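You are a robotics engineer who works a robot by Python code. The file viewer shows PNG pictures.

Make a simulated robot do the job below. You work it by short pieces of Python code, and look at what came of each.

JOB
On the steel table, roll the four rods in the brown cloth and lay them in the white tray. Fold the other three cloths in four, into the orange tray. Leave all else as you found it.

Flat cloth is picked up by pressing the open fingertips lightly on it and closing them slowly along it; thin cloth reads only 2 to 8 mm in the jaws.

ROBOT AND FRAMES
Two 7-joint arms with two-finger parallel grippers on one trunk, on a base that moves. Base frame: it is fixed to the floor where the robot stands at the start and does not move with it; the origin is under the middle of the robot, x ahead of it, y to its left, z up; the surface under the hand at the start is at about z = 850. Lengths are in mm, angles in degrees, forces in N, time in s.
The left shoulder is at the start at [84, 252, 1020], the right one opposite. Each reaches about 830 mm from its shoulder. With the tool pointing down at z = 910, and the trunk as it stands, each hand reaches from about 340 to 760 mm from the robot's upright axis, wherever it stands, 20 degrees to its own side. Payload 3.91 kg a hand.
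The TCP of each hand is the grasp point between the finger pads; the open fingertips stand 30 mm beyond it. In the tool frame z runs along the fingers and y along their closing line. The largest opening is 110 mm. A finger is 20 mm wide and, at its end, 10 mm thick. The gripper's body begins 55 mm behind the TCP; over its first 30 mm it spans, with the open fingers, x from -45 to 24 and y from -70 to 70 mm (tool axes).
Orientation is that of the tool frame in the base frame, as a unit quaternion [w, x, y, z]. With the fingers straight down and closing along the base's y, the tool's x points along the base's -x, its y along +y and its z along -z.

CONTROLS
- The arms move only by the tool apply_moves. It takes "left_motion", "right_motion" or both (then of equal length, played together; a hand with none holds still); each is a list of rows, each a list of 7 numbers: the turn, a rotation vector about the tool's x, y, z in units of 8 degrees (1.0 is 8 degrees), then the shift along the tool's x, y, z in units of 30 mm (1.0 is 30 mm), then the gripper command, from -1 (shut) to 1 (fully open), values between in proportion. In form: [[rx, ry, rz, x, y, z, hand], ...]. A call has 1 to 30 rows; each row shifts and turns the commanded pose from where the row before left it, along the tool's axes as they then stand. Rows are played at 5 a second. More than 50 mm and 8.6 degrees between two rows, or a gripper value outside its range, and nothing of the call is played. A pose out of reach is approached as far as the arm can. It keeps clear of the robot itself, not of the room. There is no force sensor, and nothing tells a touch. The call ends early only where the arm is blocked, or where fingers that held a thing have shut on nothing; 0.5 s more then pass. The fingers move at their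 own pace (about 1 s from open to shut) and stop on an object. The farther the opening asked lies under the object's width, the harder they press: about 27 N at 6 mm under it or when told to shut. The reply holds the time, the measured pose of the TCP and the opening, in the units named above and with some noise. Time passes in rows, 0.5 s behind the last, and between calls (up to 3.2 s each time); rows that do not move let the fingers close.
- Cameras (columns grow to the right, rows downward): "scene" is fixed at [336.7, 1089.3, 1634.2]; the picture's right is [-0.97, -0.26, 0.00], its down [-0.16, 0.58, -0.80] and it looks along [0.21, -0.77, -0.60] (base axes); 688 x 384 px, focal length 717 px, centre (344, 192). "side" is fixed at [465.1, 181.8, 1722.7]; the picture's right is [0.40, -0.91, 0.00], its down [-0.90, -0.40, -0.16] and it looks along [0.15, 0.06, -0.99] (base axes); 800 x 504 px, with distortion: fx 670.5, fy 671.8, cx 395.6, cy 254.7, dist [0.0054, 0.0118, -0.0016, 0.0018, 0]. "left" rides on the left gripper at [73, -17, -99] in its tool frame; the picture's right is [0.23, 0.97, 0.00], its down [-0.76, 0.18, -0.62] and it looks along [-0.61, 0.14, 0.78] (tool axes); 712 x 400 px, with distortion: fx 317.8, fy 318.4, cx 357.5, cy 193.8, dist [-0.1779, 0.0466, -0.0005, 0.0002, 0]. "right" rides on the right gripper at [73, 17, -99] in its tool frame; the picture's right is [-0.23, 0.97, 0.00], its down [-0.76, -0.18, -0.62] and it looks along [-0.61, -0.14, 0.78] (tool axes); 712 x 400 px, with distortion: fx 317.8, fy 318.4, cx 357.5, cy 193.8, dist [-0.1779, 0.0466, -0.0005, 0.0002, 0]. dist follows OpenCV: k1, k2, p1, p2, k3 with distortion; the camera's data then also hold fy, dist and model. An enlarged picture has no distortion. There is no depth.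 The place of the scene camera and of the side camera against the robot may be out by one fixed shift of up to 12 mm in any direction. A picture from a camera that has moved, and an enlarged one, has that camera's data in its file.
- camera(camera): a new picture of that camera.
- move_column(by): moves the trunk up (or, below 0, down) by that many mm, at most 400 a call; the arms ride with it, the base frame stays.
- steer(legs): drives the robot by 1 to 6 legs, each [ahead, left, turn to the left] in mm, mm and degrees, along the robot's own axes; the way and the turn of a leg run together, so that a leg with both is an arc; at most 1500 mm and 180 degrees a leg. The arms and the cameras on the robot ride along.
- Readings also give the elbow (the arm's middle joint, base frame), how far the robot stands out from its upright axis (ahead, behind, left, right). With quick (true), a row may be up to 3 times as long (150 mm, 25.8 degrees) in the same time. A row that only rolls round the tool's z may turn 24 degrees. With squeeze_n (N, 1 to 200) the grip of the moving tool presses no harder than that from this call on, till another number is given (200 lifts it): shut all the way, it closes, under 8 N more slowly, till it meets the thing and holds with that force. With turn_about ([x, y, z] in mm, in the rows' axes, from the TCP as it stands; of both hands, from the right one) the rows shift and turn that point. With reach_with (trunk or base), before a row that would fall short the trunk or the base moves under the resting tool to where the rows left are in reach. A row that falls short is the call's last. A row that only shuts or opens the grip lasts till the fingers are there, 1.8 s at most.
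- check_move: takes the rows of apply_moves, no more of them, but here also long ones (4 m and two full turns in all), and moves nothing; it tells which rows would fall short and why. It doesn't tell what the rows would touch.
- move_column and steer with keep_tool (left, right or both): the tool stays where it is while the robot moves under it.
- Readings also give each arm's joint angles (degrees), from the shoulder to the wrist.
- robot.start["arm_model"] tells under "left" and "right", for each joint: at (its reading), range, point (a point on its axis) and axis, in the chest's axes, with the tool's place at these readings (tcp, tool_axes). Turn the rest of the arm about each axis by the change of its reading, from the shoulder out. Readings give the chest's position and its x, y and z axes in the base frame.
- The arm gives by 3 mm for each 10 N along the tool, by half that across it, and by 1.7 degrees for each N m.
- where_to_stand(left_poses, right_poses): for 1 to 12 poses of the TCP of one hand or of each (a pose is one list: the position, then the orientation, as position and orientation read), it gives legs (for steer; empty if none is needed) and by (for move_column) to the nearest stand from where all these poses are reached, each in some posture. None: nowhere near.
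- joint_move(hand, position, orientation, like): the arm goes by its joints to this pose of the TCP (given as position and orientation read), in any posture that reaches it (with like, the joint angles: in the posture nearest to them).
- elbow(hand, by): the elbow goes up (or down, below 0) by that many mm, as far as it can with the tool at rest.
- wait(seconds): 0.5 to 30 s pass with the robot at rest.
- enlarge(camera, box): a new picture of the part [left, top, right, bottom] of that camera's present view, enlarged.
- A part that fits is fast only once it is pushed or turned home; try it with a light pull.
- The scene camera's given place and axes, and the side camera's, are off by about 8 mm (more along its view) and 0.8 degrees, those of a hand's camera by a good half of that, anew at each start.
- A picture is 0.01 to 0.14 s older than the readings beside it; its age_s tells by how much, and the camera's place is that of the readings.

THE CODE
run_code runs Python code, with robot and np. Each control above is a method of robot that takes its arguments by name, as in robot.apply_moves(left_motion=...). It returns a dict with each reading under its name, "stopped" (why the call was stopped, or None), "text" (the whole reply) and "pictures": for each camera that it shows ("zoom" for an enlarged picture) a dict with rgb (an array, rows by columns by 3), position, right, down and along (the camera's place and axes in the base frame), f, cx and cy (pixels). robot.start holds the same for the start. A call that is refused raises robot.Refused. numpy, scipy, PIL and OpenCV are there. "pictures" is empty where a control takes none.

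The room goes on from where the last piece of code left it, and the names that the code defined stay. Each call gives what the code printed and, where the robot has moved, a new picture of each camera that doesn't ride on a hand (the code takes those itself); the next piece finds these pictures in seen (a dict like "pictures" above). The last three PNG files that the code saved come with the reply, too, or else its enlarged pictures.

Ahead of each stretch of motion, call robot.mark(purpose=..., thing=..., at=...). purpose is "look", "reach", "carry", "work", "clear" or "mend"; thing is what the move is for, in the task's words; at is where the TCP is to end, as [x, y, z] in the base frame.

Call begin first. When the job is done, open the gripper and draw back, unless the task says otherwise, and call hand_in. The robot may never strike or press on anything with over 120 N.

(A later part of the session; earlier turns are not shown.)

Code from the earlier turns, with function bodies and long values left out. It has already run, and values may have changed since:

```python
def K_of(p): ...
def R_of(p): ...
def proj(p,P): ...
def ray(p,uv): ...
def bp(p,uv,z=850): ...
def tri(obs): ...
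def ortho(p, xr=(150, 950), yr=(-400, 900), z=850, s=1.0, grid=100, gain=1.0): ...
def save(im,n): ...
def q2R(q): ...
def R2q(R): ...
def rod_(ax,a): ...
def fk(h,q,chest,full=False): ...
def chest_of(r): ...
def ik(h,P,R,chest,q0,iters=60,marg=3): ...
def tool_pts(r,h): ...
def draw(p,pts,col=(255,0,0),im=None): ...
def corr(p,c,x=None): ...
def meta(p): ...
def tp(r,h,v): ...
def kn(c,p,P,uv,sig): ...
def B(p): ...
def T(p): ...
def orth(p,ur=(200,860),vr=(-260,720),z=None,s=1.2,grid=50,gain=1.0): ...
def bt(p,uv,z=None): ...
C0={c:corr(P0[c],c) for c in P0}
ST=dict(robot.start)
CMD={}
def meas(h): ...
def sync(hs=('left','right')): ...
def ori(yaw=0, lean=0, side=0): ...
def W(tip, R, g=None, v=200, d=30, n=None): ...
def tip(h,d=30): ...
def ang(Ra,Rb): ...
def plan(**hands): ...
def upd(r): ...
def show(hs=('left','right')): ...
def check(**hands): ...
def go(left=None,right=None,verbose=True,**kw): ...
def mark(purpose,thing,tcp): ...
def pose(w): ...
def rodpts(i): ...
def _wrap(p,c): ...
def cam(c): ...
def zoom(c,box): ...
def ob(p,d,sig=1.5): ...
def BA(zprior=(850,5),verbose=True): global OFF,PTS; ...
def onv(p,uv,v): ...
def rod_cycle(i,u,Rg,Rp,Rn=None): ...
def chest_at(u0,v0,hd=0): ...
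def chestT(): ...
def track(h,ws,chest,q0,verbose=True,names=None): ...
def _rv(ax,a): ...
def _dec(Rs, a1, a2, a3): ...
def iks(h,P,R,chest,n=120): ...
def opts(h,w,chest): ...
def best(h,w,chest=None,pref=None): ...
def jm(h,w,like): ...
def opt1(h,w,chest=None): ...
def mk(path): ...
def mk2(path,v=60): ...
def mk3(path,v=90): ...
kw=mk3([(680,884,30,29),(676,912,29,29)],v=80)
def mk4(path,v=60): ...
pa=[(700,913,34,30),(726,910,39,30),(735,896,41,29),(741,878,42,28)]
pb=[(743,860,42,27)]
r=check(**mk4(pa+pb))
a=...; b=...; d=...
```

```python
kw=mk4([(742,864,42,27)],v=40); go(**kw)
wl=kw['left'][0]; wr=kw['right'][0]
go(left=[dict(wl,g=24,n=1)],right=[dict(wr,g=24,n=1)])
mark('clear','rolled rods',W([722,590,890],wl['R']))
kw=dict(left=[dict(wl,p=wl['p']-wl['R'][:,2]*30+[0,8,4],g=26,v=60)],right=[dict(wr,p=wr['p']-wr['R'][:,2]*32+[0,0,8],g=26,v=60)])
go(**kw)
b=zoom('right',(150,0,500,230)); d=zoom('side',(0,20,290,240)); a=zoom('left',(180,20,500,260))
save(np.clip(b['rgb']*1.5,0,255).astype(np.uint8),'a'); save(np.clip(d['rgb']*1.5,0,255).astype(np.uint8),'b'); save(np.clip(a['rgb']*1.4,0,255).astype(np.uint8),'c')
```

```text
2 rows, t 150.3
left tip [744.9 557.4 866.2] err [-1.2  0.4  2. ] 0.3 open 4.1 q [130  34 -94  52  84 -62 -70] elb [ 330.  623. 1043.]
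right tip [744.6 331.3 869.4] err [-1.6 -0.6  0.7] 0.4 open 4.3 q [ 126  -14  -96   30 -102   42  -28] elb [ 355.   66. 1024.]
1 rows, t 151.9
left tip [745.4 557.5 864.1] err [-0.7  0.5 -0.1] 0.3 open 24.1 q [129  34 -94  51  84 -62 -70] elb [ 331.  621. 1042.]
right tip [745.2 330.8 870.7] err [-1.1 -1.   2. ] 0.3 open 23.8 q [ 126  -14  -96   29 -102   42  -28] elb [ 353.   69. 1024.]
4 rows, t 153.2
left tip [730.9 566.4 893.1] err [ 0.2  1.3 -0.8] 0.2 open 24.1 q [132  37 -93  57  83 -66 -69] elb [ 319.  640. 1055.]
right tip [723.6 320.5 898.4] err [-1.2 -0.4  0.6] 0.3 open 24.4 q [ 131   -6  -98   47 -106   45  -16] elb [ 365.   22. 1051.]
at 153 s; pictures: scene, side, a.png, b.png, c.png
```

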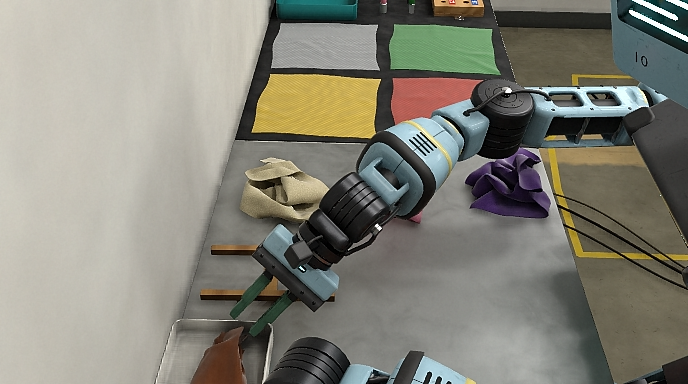

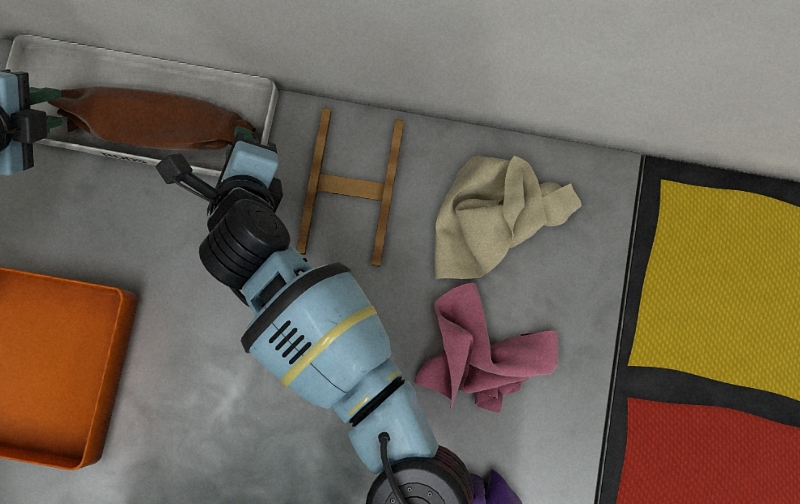

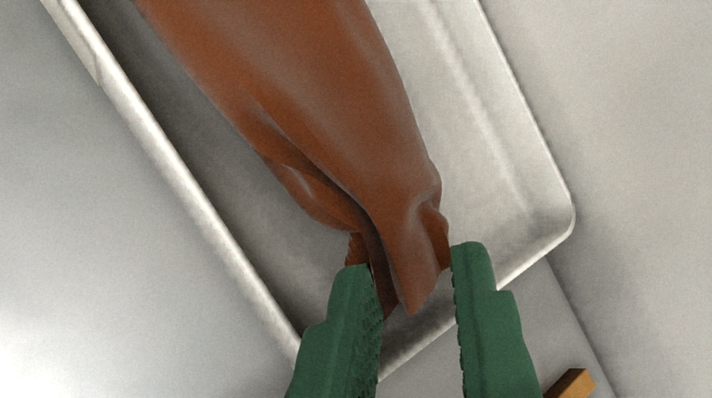

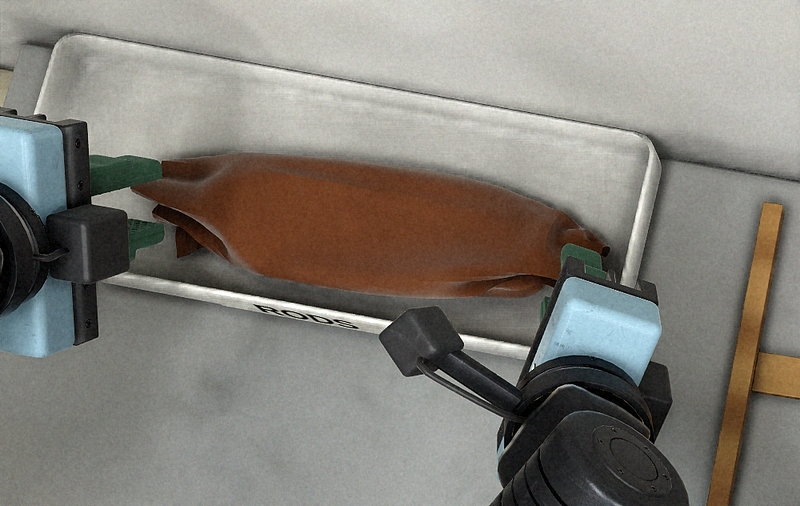

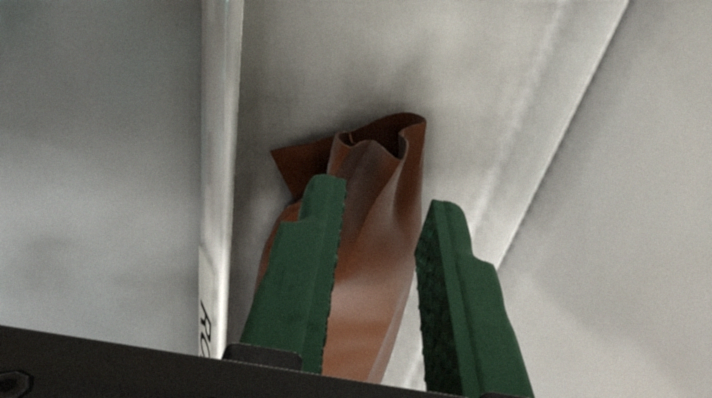

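```python
def NF(p,R,g=24,v=60): 
    y=R[:,1]*np.sign(R[0,1]); return W(np.array(p,float)+y*(g/2+5),R,g,v)
RL=ori(-90,28); RR=ori(-90,37,28)
L=[NF([706,598,882],RL),NF([714,598,862],RL,v=50),NF([645,598,862],RL,v=50)]
Rw=[NF([703,322,886],RR),NF([717,330,868],RR,v=50),NF([648,330,868],RR,v=50)]
r=check(left=L,right=Rw)
if 'short' not in r['text']:
    mark('mend','white tray',L[-1])
    go(left=L[:2],right=Rw[:2])
    if max(np.linalg.norm(meas(h)[0]-CMD[h][0]) for h in CMD)<3.5:
        go(left=L[2:],right=Rw[2:])
    d=zoom('side',(0,40,290,260)); save(np.clip(d['rgb']*1.3,0,255).astype(np.uint8),'b')
```

```text
13 rows: every row is in reach
6 rows, t 154.9
left tip [728.1 598.5 869.9] err [-0.8  0.4 -0.1] 0.3 open 24.1 q [130  37 -93  50  87 -66 -76] elb [ 320.  640. 1047.]
right tip [728.6 325.3 876.7] err [-1.9  0.1 -0.3] 0.2 open 24.4 q [127 -10 -94  36 -98  46 -29] elb [ 361.   43. 1033.]
7 rows, t 156.7
left tip [660.  598.7 870.2] err [0.  0.8 0.2] 0.2 open 23.8 q [133  51 -96  77  82 -67 -62] elb [ 267.  703. 1052.]
right tip [660.3 324.5 877.7] err [-1.2 -0.7  0.6] 0.2 open 23.8 q [ 131    2  -98   67 -111   49   -3] elb [ 370.  -22. 1055.]
at 157 s; pictures: scene, side, b.png
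```

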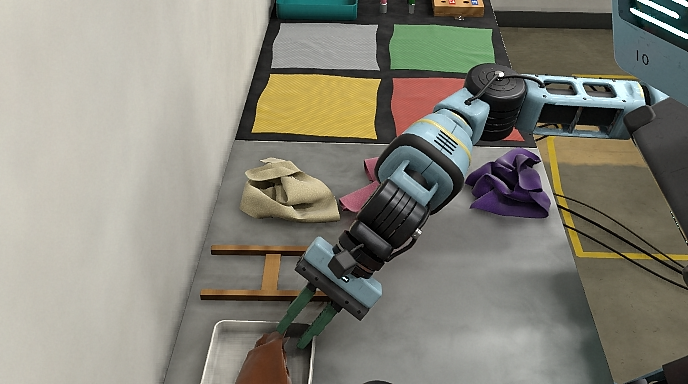

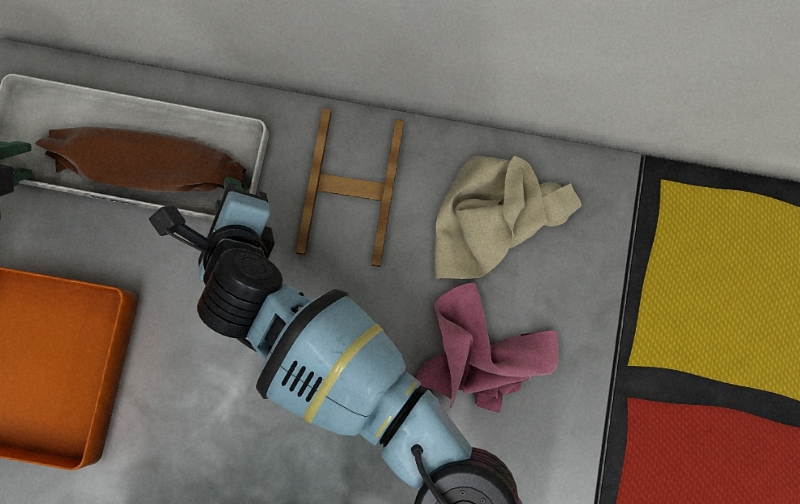

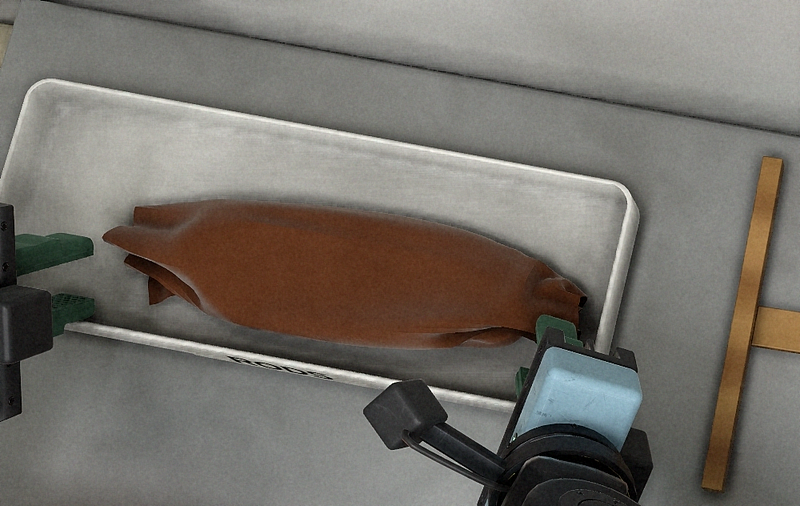

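```python
pk_side=zoom('side',(405,275,570,420)); save(np.clip(pk_side['rgb']*1.5,0,255).astype(np.uint8),'a')
be_side=zoom('side',(425,145,590,290)); save(np.clip(be_side['rgb']*1.4,0,255).astype(np.uint8),'b')
be_sc=zoom('scene',(232,150,352,230)); pu_sc=zoom('scene',(450,140,570,225)); save(np.vstack([be_sc['rgb'],np.clip(pu_sc['rgb']*1.5,0,255).astype(np.uint8)]),'c')
```

```text
at 157 s; pictures: a.png, b.png, c.png
```

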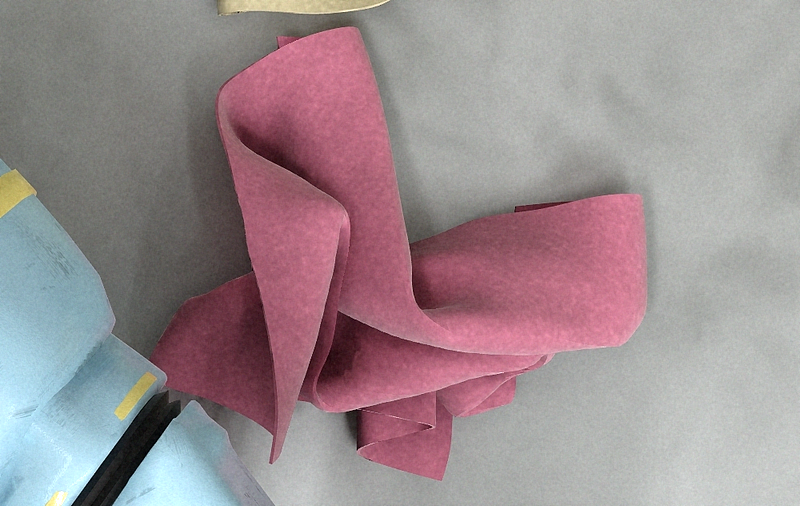

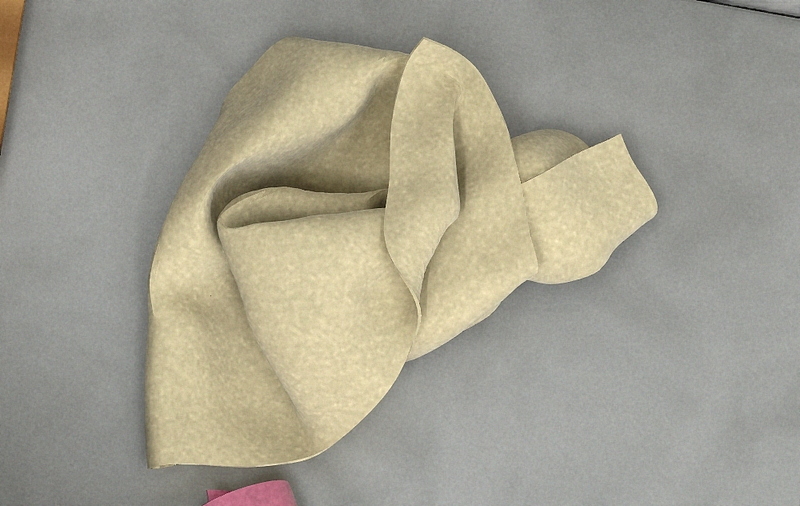

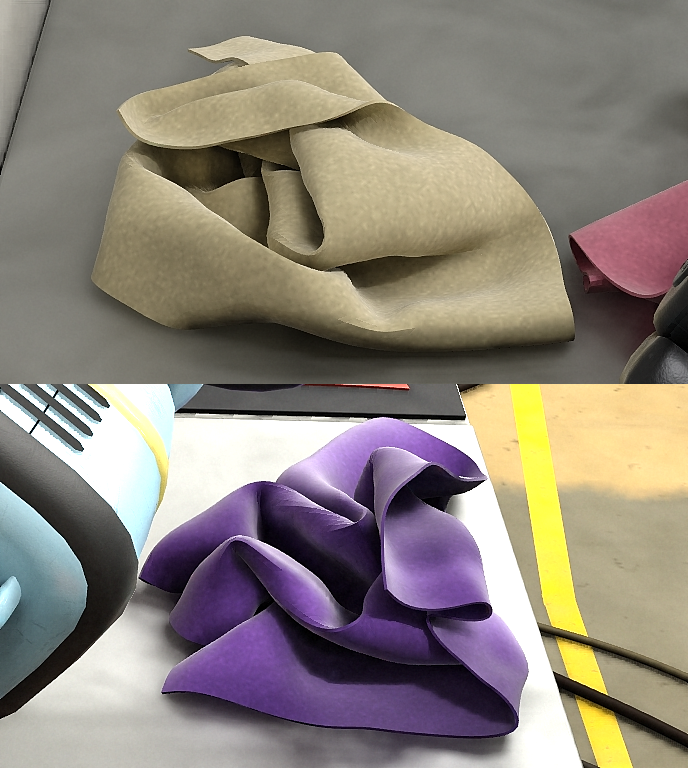

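```python
mark('reach','pink cloth',W([440,-10,960],ori(0,10)))
L=[NF([648,598,880],RL,v=60),W([610,570,930],ori(-90,24),40,v=160),W([480,420,1010],ori(-90,5,-15),50,v=220)]
Rw=[NF([648,328,888],RR,v=60),W([615,290,930],ori(-85,30,22),40,v=160),W([455,0,985],ori(-20,5,0),50,v=220)]
r=check(left=L,right=Rw)
if 'short' not in r['text']:
    go(left=L,right=Rw)
    pk_r=zoom('right',(200,0,480,160)); pr=cam('right'); pl=cam('left')
    pk_sc=zoom('scene',(330,140,450,230))
    save(np.vstack([pr['rgb'],pk_r['rgb']]),'a'); save(pl['rgb'],'b'); save(pk_sc['rgb'],'c')
```

```text
17 rows: every row is in reach
17 rows, t 160.6
left tip [ 480.1  420.4 1009.6] err [ 0.   0.5 -0.5] 0.3 open 49.9 q [147  48 -86  97 113 -93 -36] elb [ 263.  690. 1117.]
right tip [454.4  -1.6 984.6] err [-0.5 -1.7 -0.4] 0.4 open 50.2 q [148  44 -89 104 -73 100 -98] elb [ 274. -254. 1126.]
at 161 s; pictures: scene, side, a.png, b.png, c.png
```

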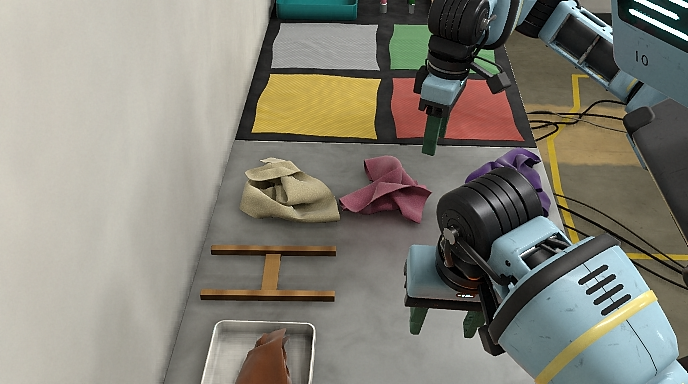

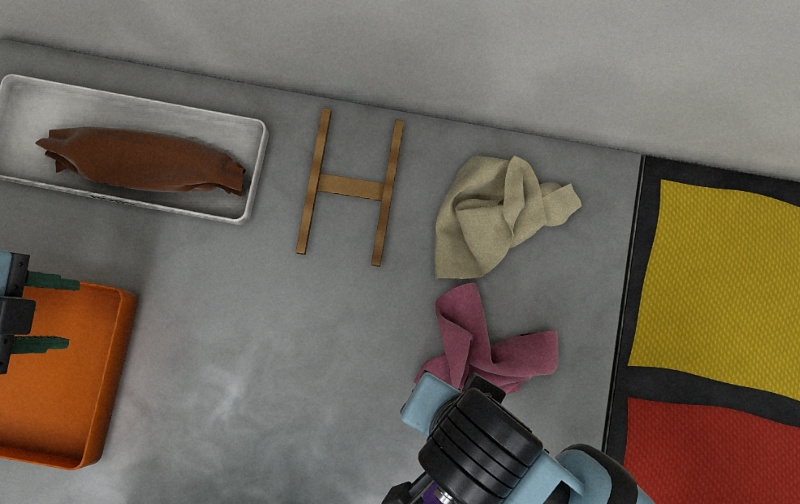

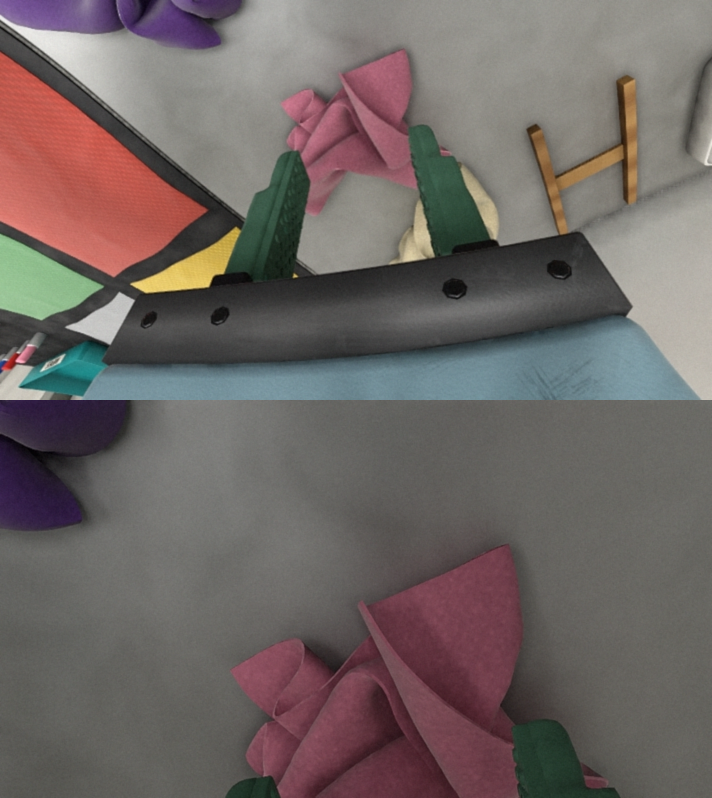

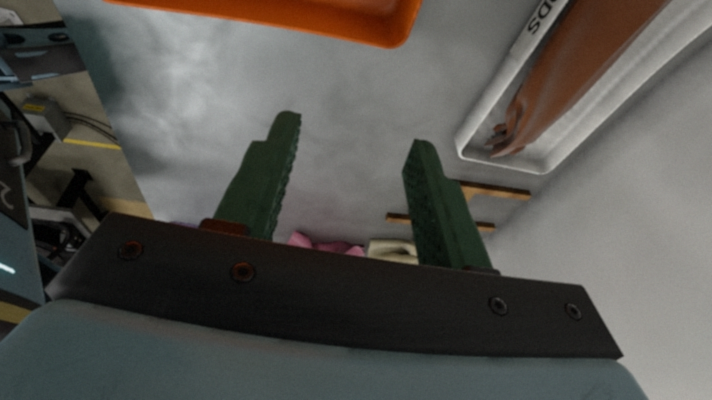

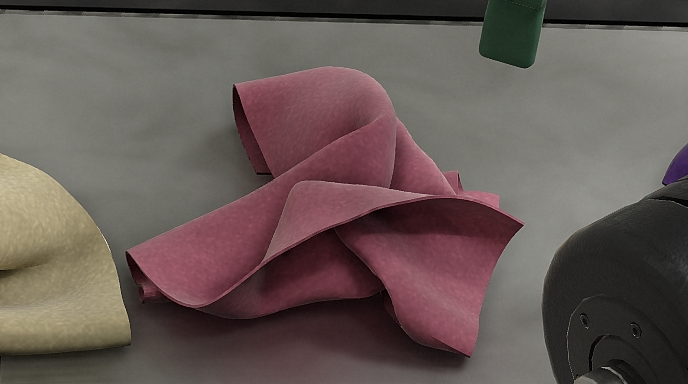

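```python
def t3(*o):
    X,e=tri(list(o)); print(T(X).round(1),np.round(e,1)); return T(X)
c1=t3((pk_side,(272,463)),(pk_sc,(523,224)),(pk_r,(360,202)))
t3((pk_side,(272,463)),(pk_r,(360,202))); t3((pk_sc,(523,224)),(pk_r,(360,202)))
t3((pk_sc,(470,357)),(pk_r,(509,145)))
t3((pk_side,(343,208)),(pk_sc,(300,182)))
def epi(pa,uva,pb,curve):
    # point on ray a that lies on a polyline seen in b
    best=None; c=np.array(curve,float); pts=np.vstack([np.linspace(c[i],c[i+1],30) for i in range(len(c)-1)])
    for q in pts:
        X,e=tri([(pa,uva),(pb,q)])
        if best is None or e[0]<best[1]: best=(T(X),e[0])
    print(best[0].round(1),round(best[1],1)); return best[0]
for uv in [(273,430),(270,380),(258,290)]: epi(pk_side,uv,pk_sc,[(523,224),(470,199),(430,196),(380,207),(320,233),(265,263)])
for uv in [(400,187),(450,167)]: epi(pk_r,uv,pk_sc,[(523,224),(500,255),(485,295),(478,335),(470,357)])
zz=zoom('right',(310,40,430,130)); save(np.clip(zz['rgb']*1.5,0,255).astype(np.uint8),'a')
```

```text
[451.3  -7.7 879.7] [1.  0.7 1.3]
[451.8  -8.3 874.1] [0.4 0.4]
[450.8  -7.8 879.8] [0.9 0.9]
[472.8  41.2 850.4] [0.4 0.4]
[542.9 -16.2 892.3] [1. 1.]
[464.   -5.1 889. ] 0.2
[480.7  -0.4 898.1] 0.0
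[510.2   8.9 899.7] 0.1
[465.4   0.4 843.3] 0.0
[468.4  19.9 846.8] 0.0
at 161 s; pictures: a.png
```

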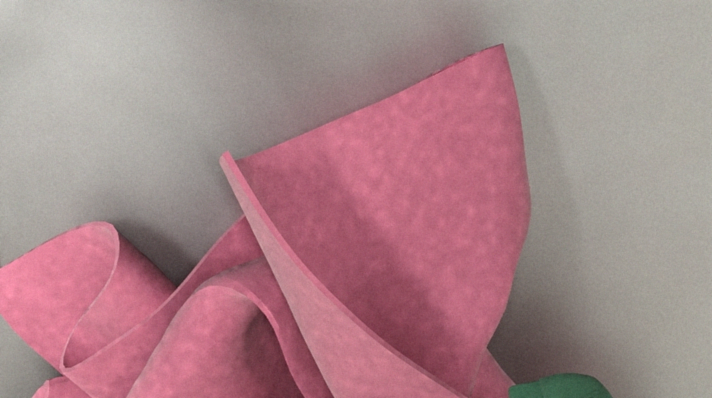

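```python
Rk=ori(-170,25); pk=np.array([466,-5,865.])
w=[W([450,-4,935],ori(-120,18),34),W(pk-Rk[:,2]*42,Rk,28)]
mark('reach','corner of the pink cloth',W(pk,Rk))
r=check(right=w+[W(pk,Rk)])
if 'short' not in r['text']:
    go(right=w)
    pr=zoom('right',(220,20,500,220)); im=draw(pr,[B(c1),B([464,-5,889]),B([465,0,847])]); im=draw(pr,[B(pk+Rk[:,0]*x+Rk[:,1]*y) for x in(-10,10) for y in(-14,14)],(0,255,255),im); save(im,'a'); save(zoom('scene',(330,140,450,230))['rgb'],'c')
```

```text
25 rows: every row is in reach
23 rows, t 165.6
right tip [447.5  -6.2 902.5] err [-0.7 -1.2 -0.6] 0.2 open 27.0 q [147  54 -99 129 -98  82  66] elb [ 243. -294. 1100.]
at 166 s; pictures: scene, side, a.png, c.png
```

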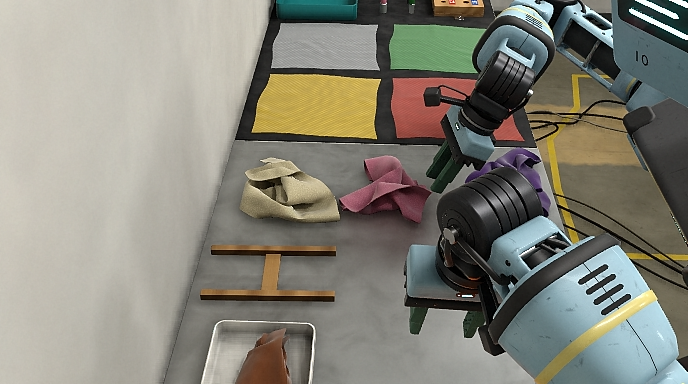

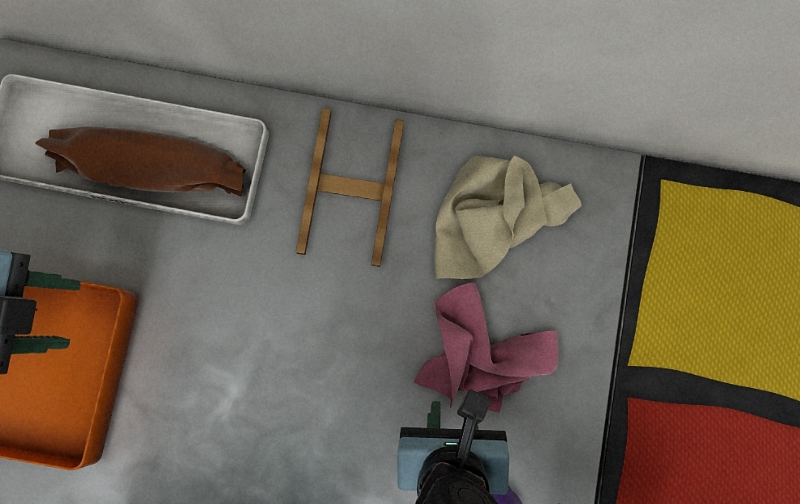

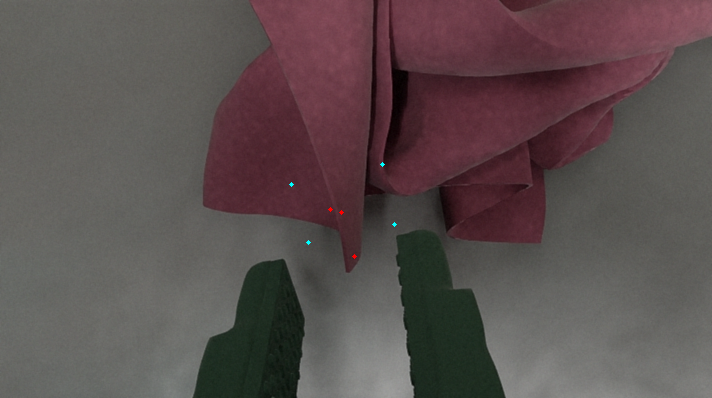

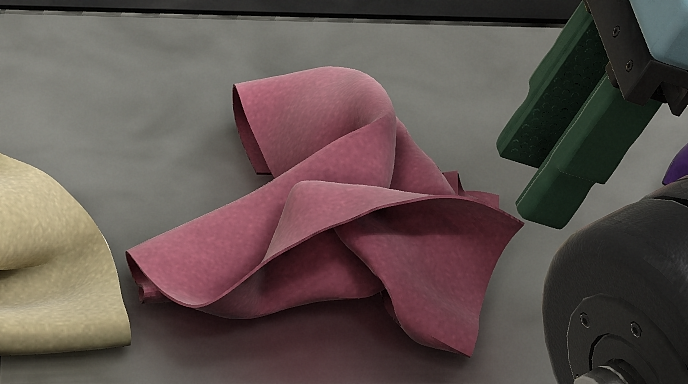

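```python
pk=np.array([461.5,-4,866.])
go(right=[W(pk,Rk,26,v=70)]); go(right=[W(pk,Rk,0,n=1)])
pr=zoom('right',(220,20,500,220)); save(pr['rgb'],'a'); save(zoom('scene',(330,140,450,230))['rgb'],'c')
```

```text
3 rows, t 166.6
right tip [460.7  -4.9 865.7] err [-0.7 -0.9 -0.3] 0.3 open 27.0 q [ 144   53 -103  128 -104   78   67] elb [ 252. -290. 1087.]
1 rows, t 167.5
right tip [460.6  -4.7 865.5] err [-0.9 -0.8 -0.5] 0.3 open 2.0 q [ 144   53 -103  128 -104   78   67] elb [ 252. -290. 1086.]
at 168 s; pictures: scene, side, a.png, c.png
```

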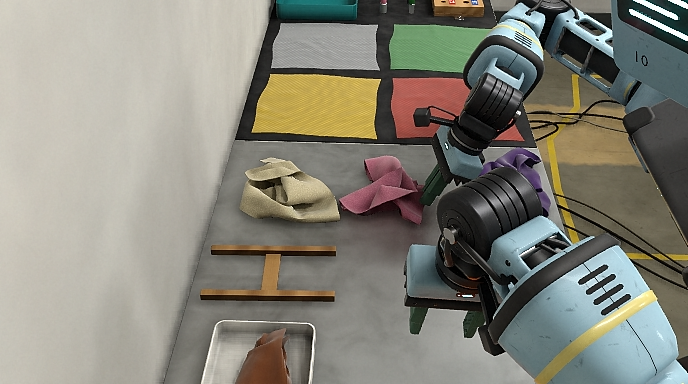

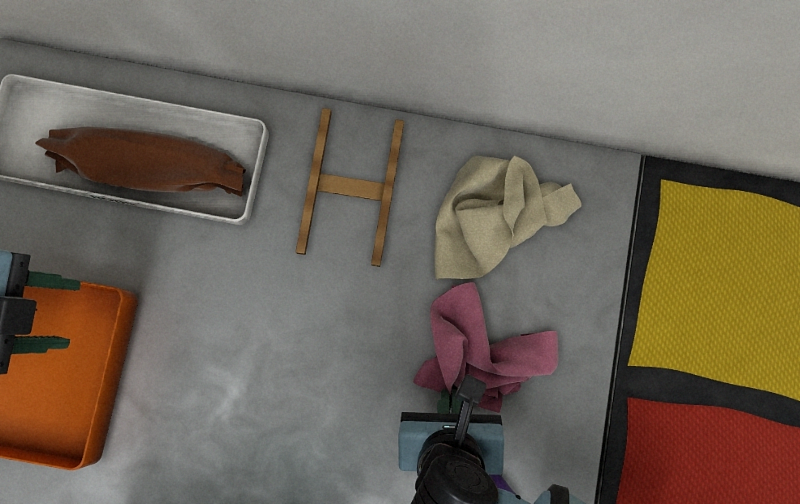

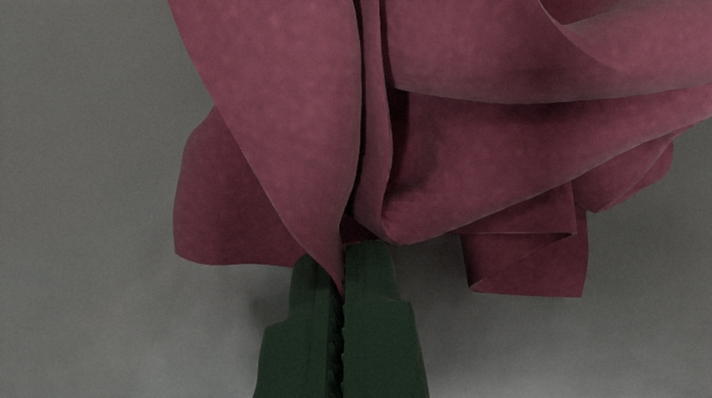

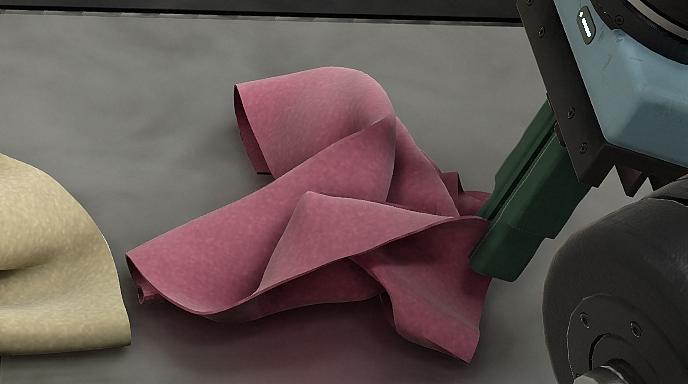

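```python
w=[W([470,-8,930],ori(-165,25),v=150),W([500,15,1070],ori(-130,35),v=200),W([530,100,1200],ori(-90,48),v=200)]
mark('work','pink cloth: let it hang open',w[-1])
r=check(right=w)
if 'short' not in r['text']:
    go(right=w)
    sc=zoom('scene',(250,0,560,330)); pl=cam('left'); pr=cam('right')
    save(sc['rgb'],'a'); save(np.vstack([pl['rgb'],pr['rgb']]),'b')
```

```text
15 rows: every row is in reach
15 rows, t 171.1
right tip [ 529.9   98.7 1200.1] err [-0.2 -1.3  0. ] 0.3 open 2.0 q [ 161   27  -78   94 -100   97  -25] elb [ 284. -166. 1209.]
at 173 s; pictures: scene, side, a.png, b.png
```

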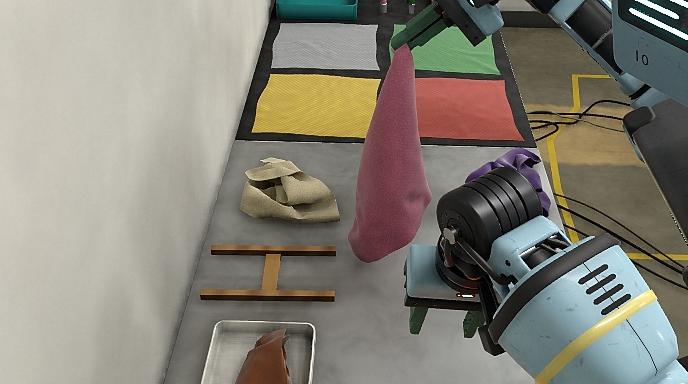

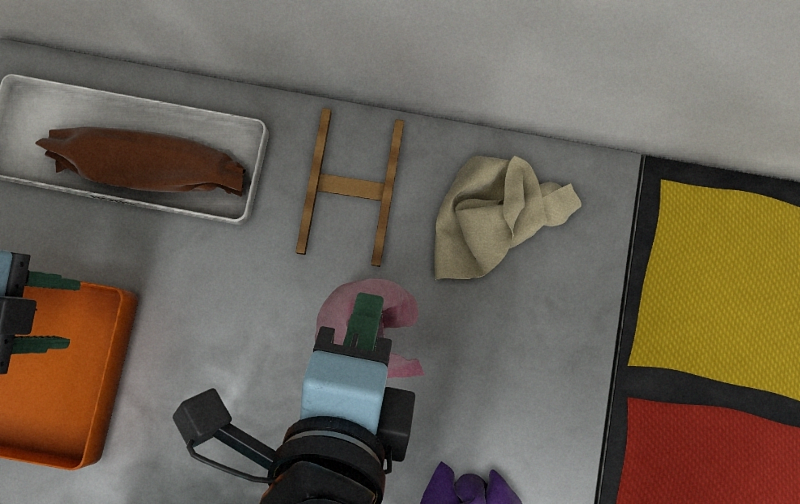

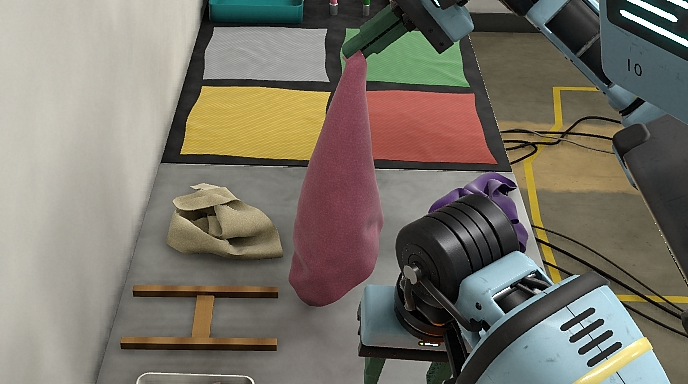

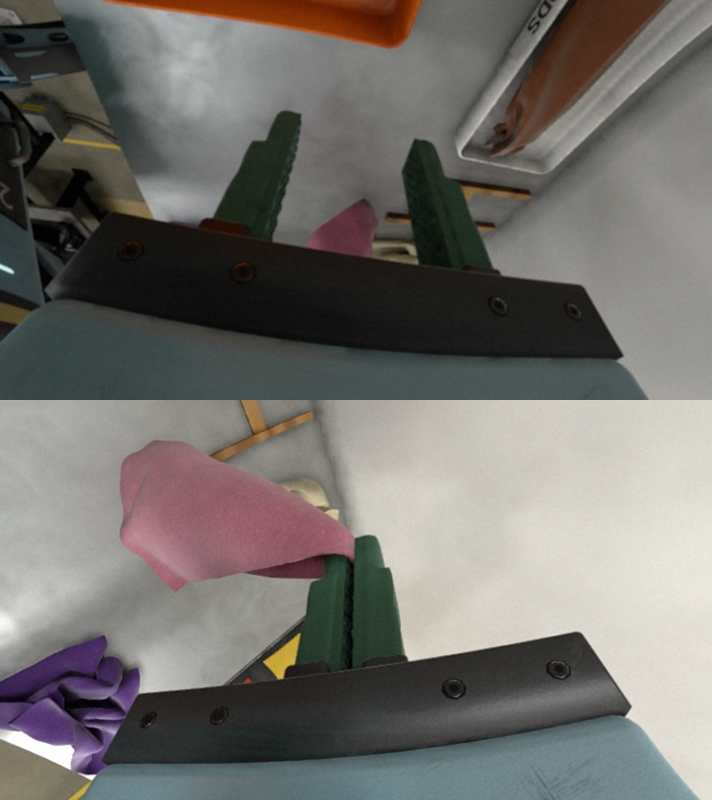

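```python
a=zoom('right',(100,20,380,210)); d=zoom('side',(300,265,450,395)); c=zoom('scene',(330,150,450,275))
save(np.clip(a['rgb']*1.3,0,255).astype(np.uint8),'a'); save(np.clip(d['rgb']*1.3,0,255).astype(np.uint8),'b'); save(c['rgb'],'c')
```

```text
at 177 s; pictures: a.png, b.png, c.png
```

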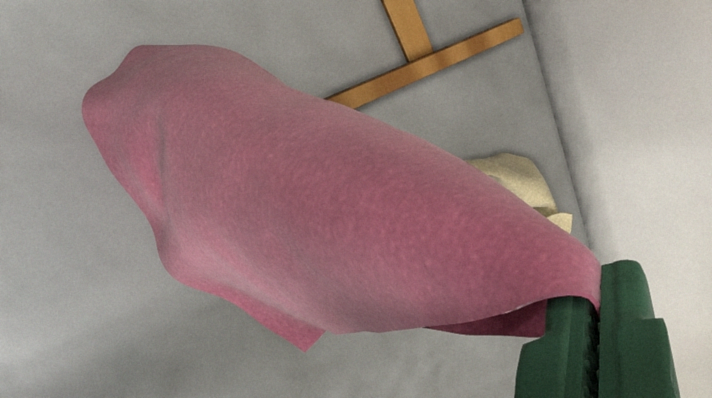

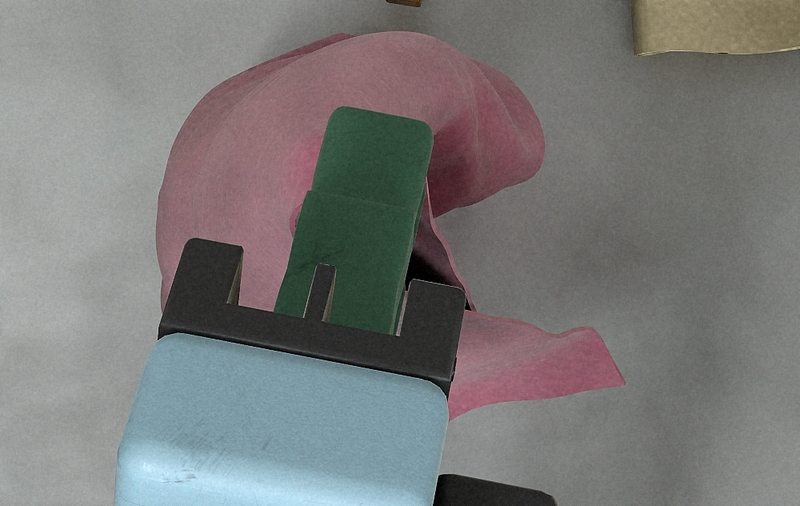

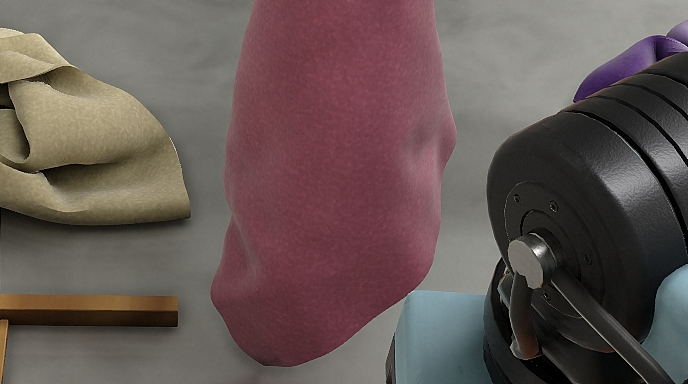

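```python
cc=t3((a,(305,351)),(d,(626,384))); print(np.linalg.norm(cc-tip('right')))
print(bt(c,[(280,366)],848))
ch=chestT()
def az(R,a): return rod_((0,0,1),np.radians(a))@R
for p,R in [([580,130,1190],ori(-180,48)),([580,130,1190],az(ori(-180,48),-25)),([580,130,1190],ori(-210,48)),([580,130,1190],ori(-240,48)),([560,150,1190],az(ori(-90,48),-45)),([560,200,1190],az(ori(-90,48),60))]: opt1('right',W(p,R))
for p,R in [([520,150,950],az(ori(180,55),-30)),([520,150,950],az(ori(0,55),-30)),([520,150,950],az(ori(0,55),0)),([520,150,950],az(ori(0,55),-60)),([520,150,950],az(ori(0,55),-90))]: opt1('left',W(p,R))
```

```text
[499.1  27.7 974.8] [1.2 1.2]
238.21630877287546
[[557.67 153.64 848.  ]]
right [ 580.  130. 1190.] d 522 m 17 [ 153   18  -73   82 -110   98   60] elb [ 319. -120. 1184.]
right [ 580.  130. 1190.] d 559 m 9 [ 161    8  -86   70 -108  106   78] elb [ 306.  -57. 1220.]
right [ 580.  130. 1190.] d 522 m 17 [ 153   18  -73   82 -110   98   90] elb [ 319. -120. 1184.]
right [ 580.  130. 1190.] d 522 m 17 [ 153   18  -73   82 -110   98  120] elb [ 319. -120. 1184.]
right [ 560.  150. 1190.] d 599 m 3 [167  -6 -99  53 -98 112  -1] elb [ 284.   21. 1239.]
right [ 560.  200. 1190.] d 551 m 29 [141  19 -55  73 -86  85 -89] elb [ 344. -124. 1127.]
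left [520. 150. 950.] d 398 m 42 [ 128   20  -84  114   45  -73 -110] elb [ 360.  547. 1044.]
left [520. 150. 950.] d 398 m 42 [128  20 -84 114  45 -73  70] elb [ 360.  547. 1044.]
left [520. 150. 950.] d 438 m 25 [144   4 -98 105  53 -90 104] elb [ 354.  454. 1129.]
left [520. 150. 950.] d 426 m 50 [117  27 -72 108  69 -54  23] elb [345. 591. 993.]
left [520. 150. 950.] d 503 m 48 [120  25 -74  88 114 -56 -34] elb [ 351.  579. 1007.]
at 177 s; pictures: none, as the robot has not moved
```

```python
RLp=az(ori(0,72),-40)
kw=dict(right=[W([570,120,1205],ori(-200,48),v=120)],left=[W([440,235,985],RLp,50,v=150)])
mark('reach','second corner of the pink cloth',kw['left'][0])
r=check(**kw)
if 'short' not in r['text']:
    go(**kw)
    sc=zoom('scene',(270,20,500,300)); pl=cam('left'); pr=cam('right'); d=zoom('side',(240,200,480,420))
    save(sc['rgb'],'a'); save(np.vstack([pl['rgb'][::-1,::-1],pr['rgb']]),'b'); save(d['rgb'],'c')
```

```text
16 rows: every row is in reach
16 rows, t 180.1
left tip [439.4 235.4 985.4] err [-0.5  0.6  0.2] 0.5 open 49.9 q [125  45 -83 143  29 -61  75] elb [ 293.  678. 1026.]
right tip [ 569.7  119.  1204.5] err [-0.3 -1.  -0.5] 0.3 open 2.0 q [ 155   20  -72   83 -108   99   79] elb [ 313. -129. 1191.]
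at 182 s; pictures: scene, side, a.png, b.png, c.png
```

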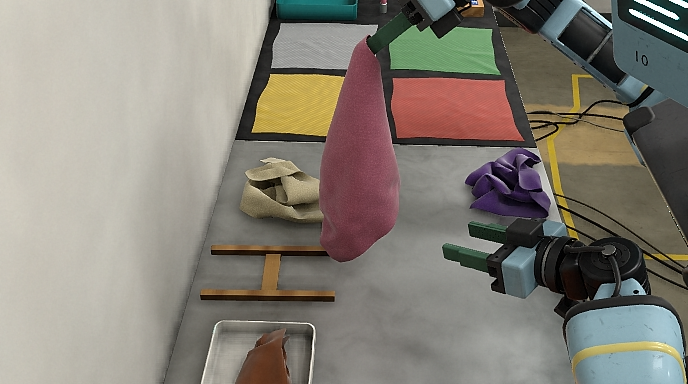

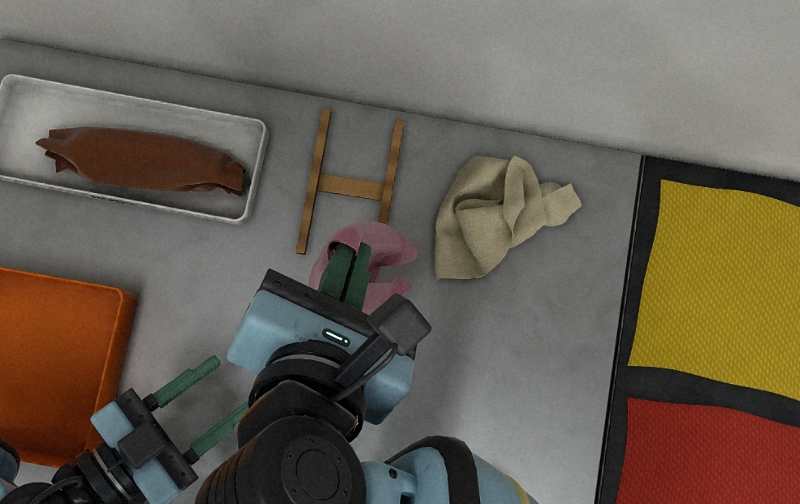

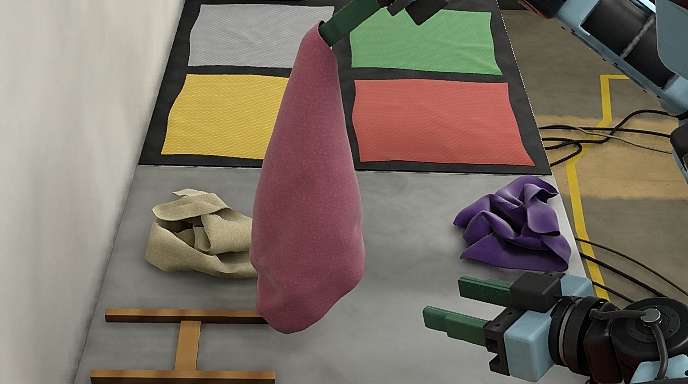

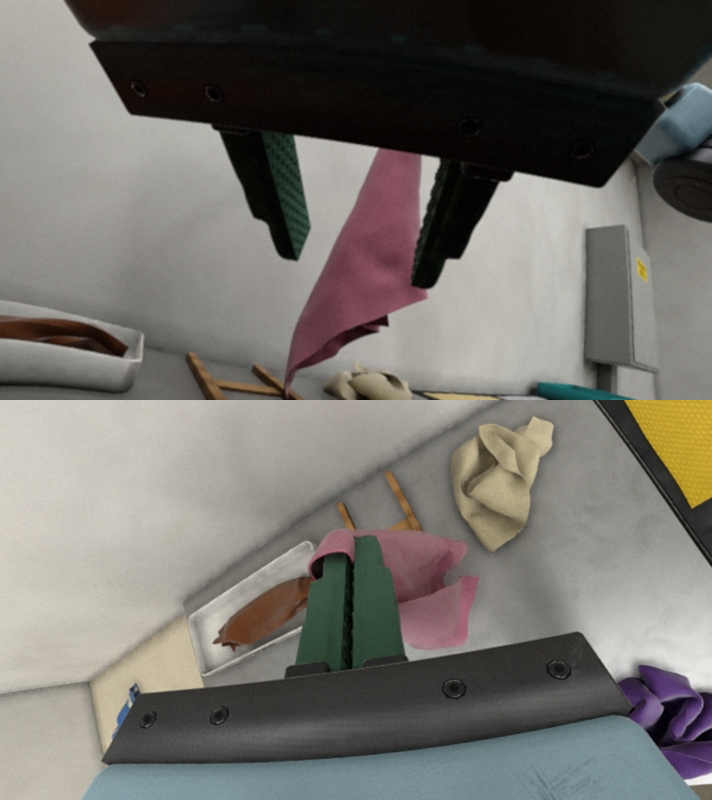

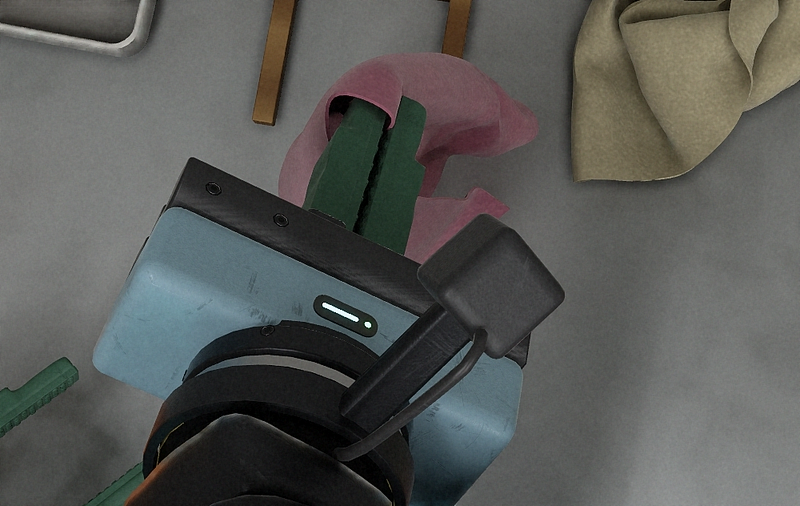

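```python
def twist(R,D=np.array([.74,0,.67])):
    d=R@D; n=R[:,1]; x=np.cross(d,[0,0,-1]); s=np.linalg.norm(x)
    n2=rod_(x/s,np.arctan2(s,-d[2]))@n; return np.degrees(np.arctan2(n2[1],n2[0])).round(),np.degrees(np.arccos(-d[2])).round()
for y,l in [(-90,48),(-200,48),(-200,20),(-200,0),(-240,20),(-270,20),(-270,48),(0,48)]: print(y,l,twist(ori(y,l)))
for u in (480,540,600):
  for z in (1150,1175,1200):
    for l in (10,15,20,25,30,35,40):
        w=W([u,110,z],ori(-220,l)); Q,m,d=iks('right',w['p'],w['R'],ch); k=(Q[:,2]<=0)&(Q[:,5]>0)
        if k.any() and m[k].max()>2.5: print(u,z,l,Q[k][np.argmax(m[k])].round()); break
print(ST['trunk travel left (down, up)'])
```

```text
-90 48 (np.float64(22.0), np.float64(63.0))
-200 48 (np.float64(-119.0), np.float64(94.0))
-200 20 (np.float64(-113.0), np.float64(67.0))
-200 0 (np.float64(-110.0), np.float64(48.0))
-240 20 (np.float64(-158.0), np.float64(60.0))
-270 20 (np.float64(171.0), np.float64(51.0))
-270 48 (np.float64(158.0), np.float64(63.0))
0 48 (np.float64(90.0), np.float64(3.0))
480 1150 10 [164.  19. -88.  72. -66. 109.  98.]
480 1175 10 [166.  16. -87.  66. -66. 112.  96.]
480 1200 15 [166.  16. -84.  66. -71. 112.  96.]
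540 1150 10 [162.  11. -92.  54. -70. 108.  86.]
540 1175 10 [165.   8. -95.  46. -67. 110.  81.]
540 1200 15 [165.   8. -88.  47. -75. 111.  82.]
600 1150 15 [160.   3. -95.  35. -75. 104.  73.]
600 1175 15 [ 162.   -6. -104.   17.  -68.  107.   63.]
600 1200 20 [162.  -3. -86.  23. -86. 107.  67.]
[-281.0, 233.0]
at 182 s; pictures: none, as the robot has not moved
```

```python
kw=dict(right=[W([530,110,1190],ori(-205,15),v=80)])
mark('work','pink cloth: turn its corner to the left hand',kw['right'][0])
r=check(**kw)
if 'short' not in r['text']:
    go(**kw)
    sc=zoom('scene',(270,20,500,300)); pl=cam('left'); pr=cam('right'); d=zoom('side',(240,200,480,420))
    save(sc['rgb'],'a'); save(np.vstack([pl['rgb'][::-1,::-1],pr['rgb']]),'b')
```

```text
5 rows: every row is in reach
5 rows, t 184.4
right tip [ 529.5  109.5 1189.6] err [-0.5 -0.5 -0.4] 0.1 open 2.0 q [160  11 -77  54 -83 115  73] elb [ 306.  -74. 1218.]
at 187 s; pictures: scene, side, a.png, b.png
```

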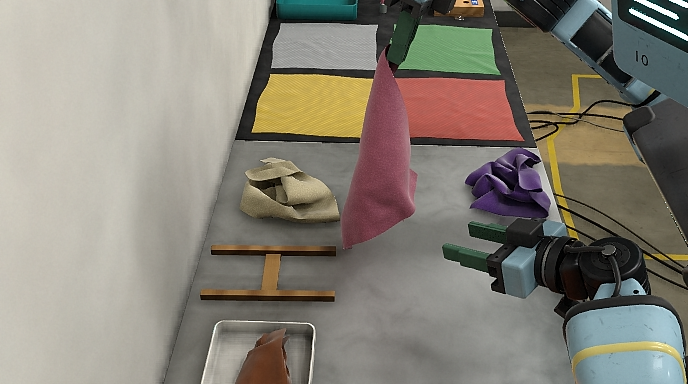

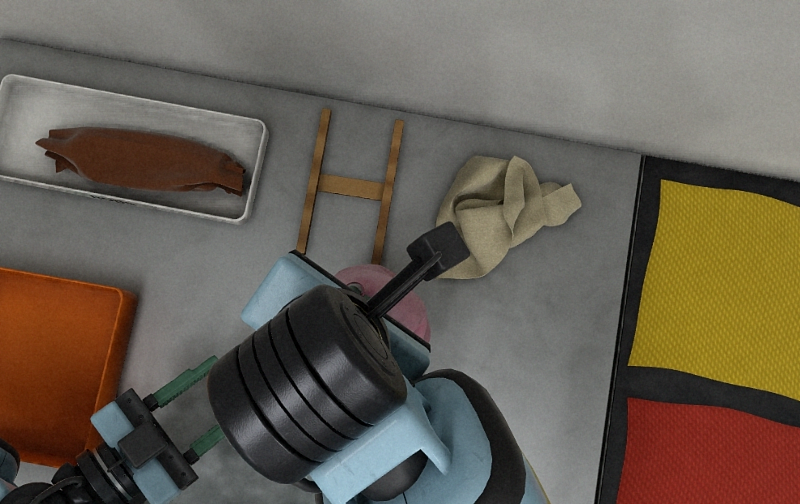

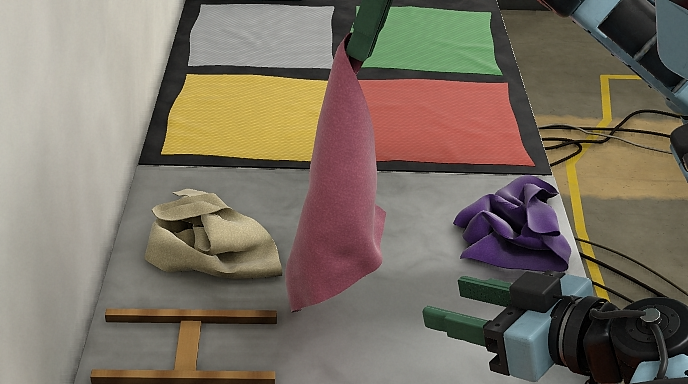

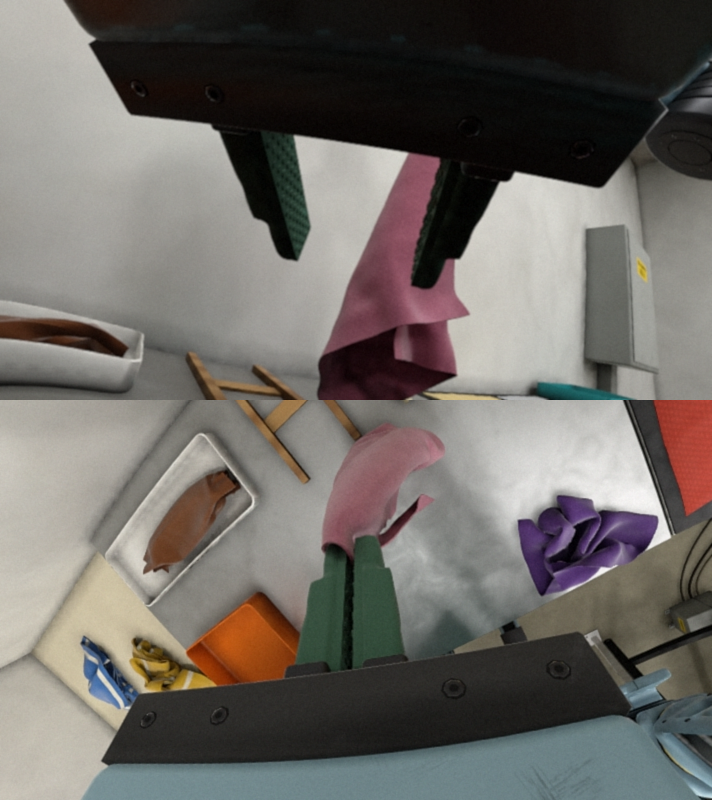

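```python
a=zoom('right',(300,10,480,170)); b=zoom('left',(210,0,410,170)); c=zoom('scene',(330,140,450,260))
save(np.clip(a['rgb']*1.3,0,255).astype(np.uint8),'a'); save(np.clip(b['rgb']*1.4,0,255).astype(np.uint8),'b'); save(c['rgb'],'c')
```

```text
at 188 s; pictures: a.png, b.png, c.png
```

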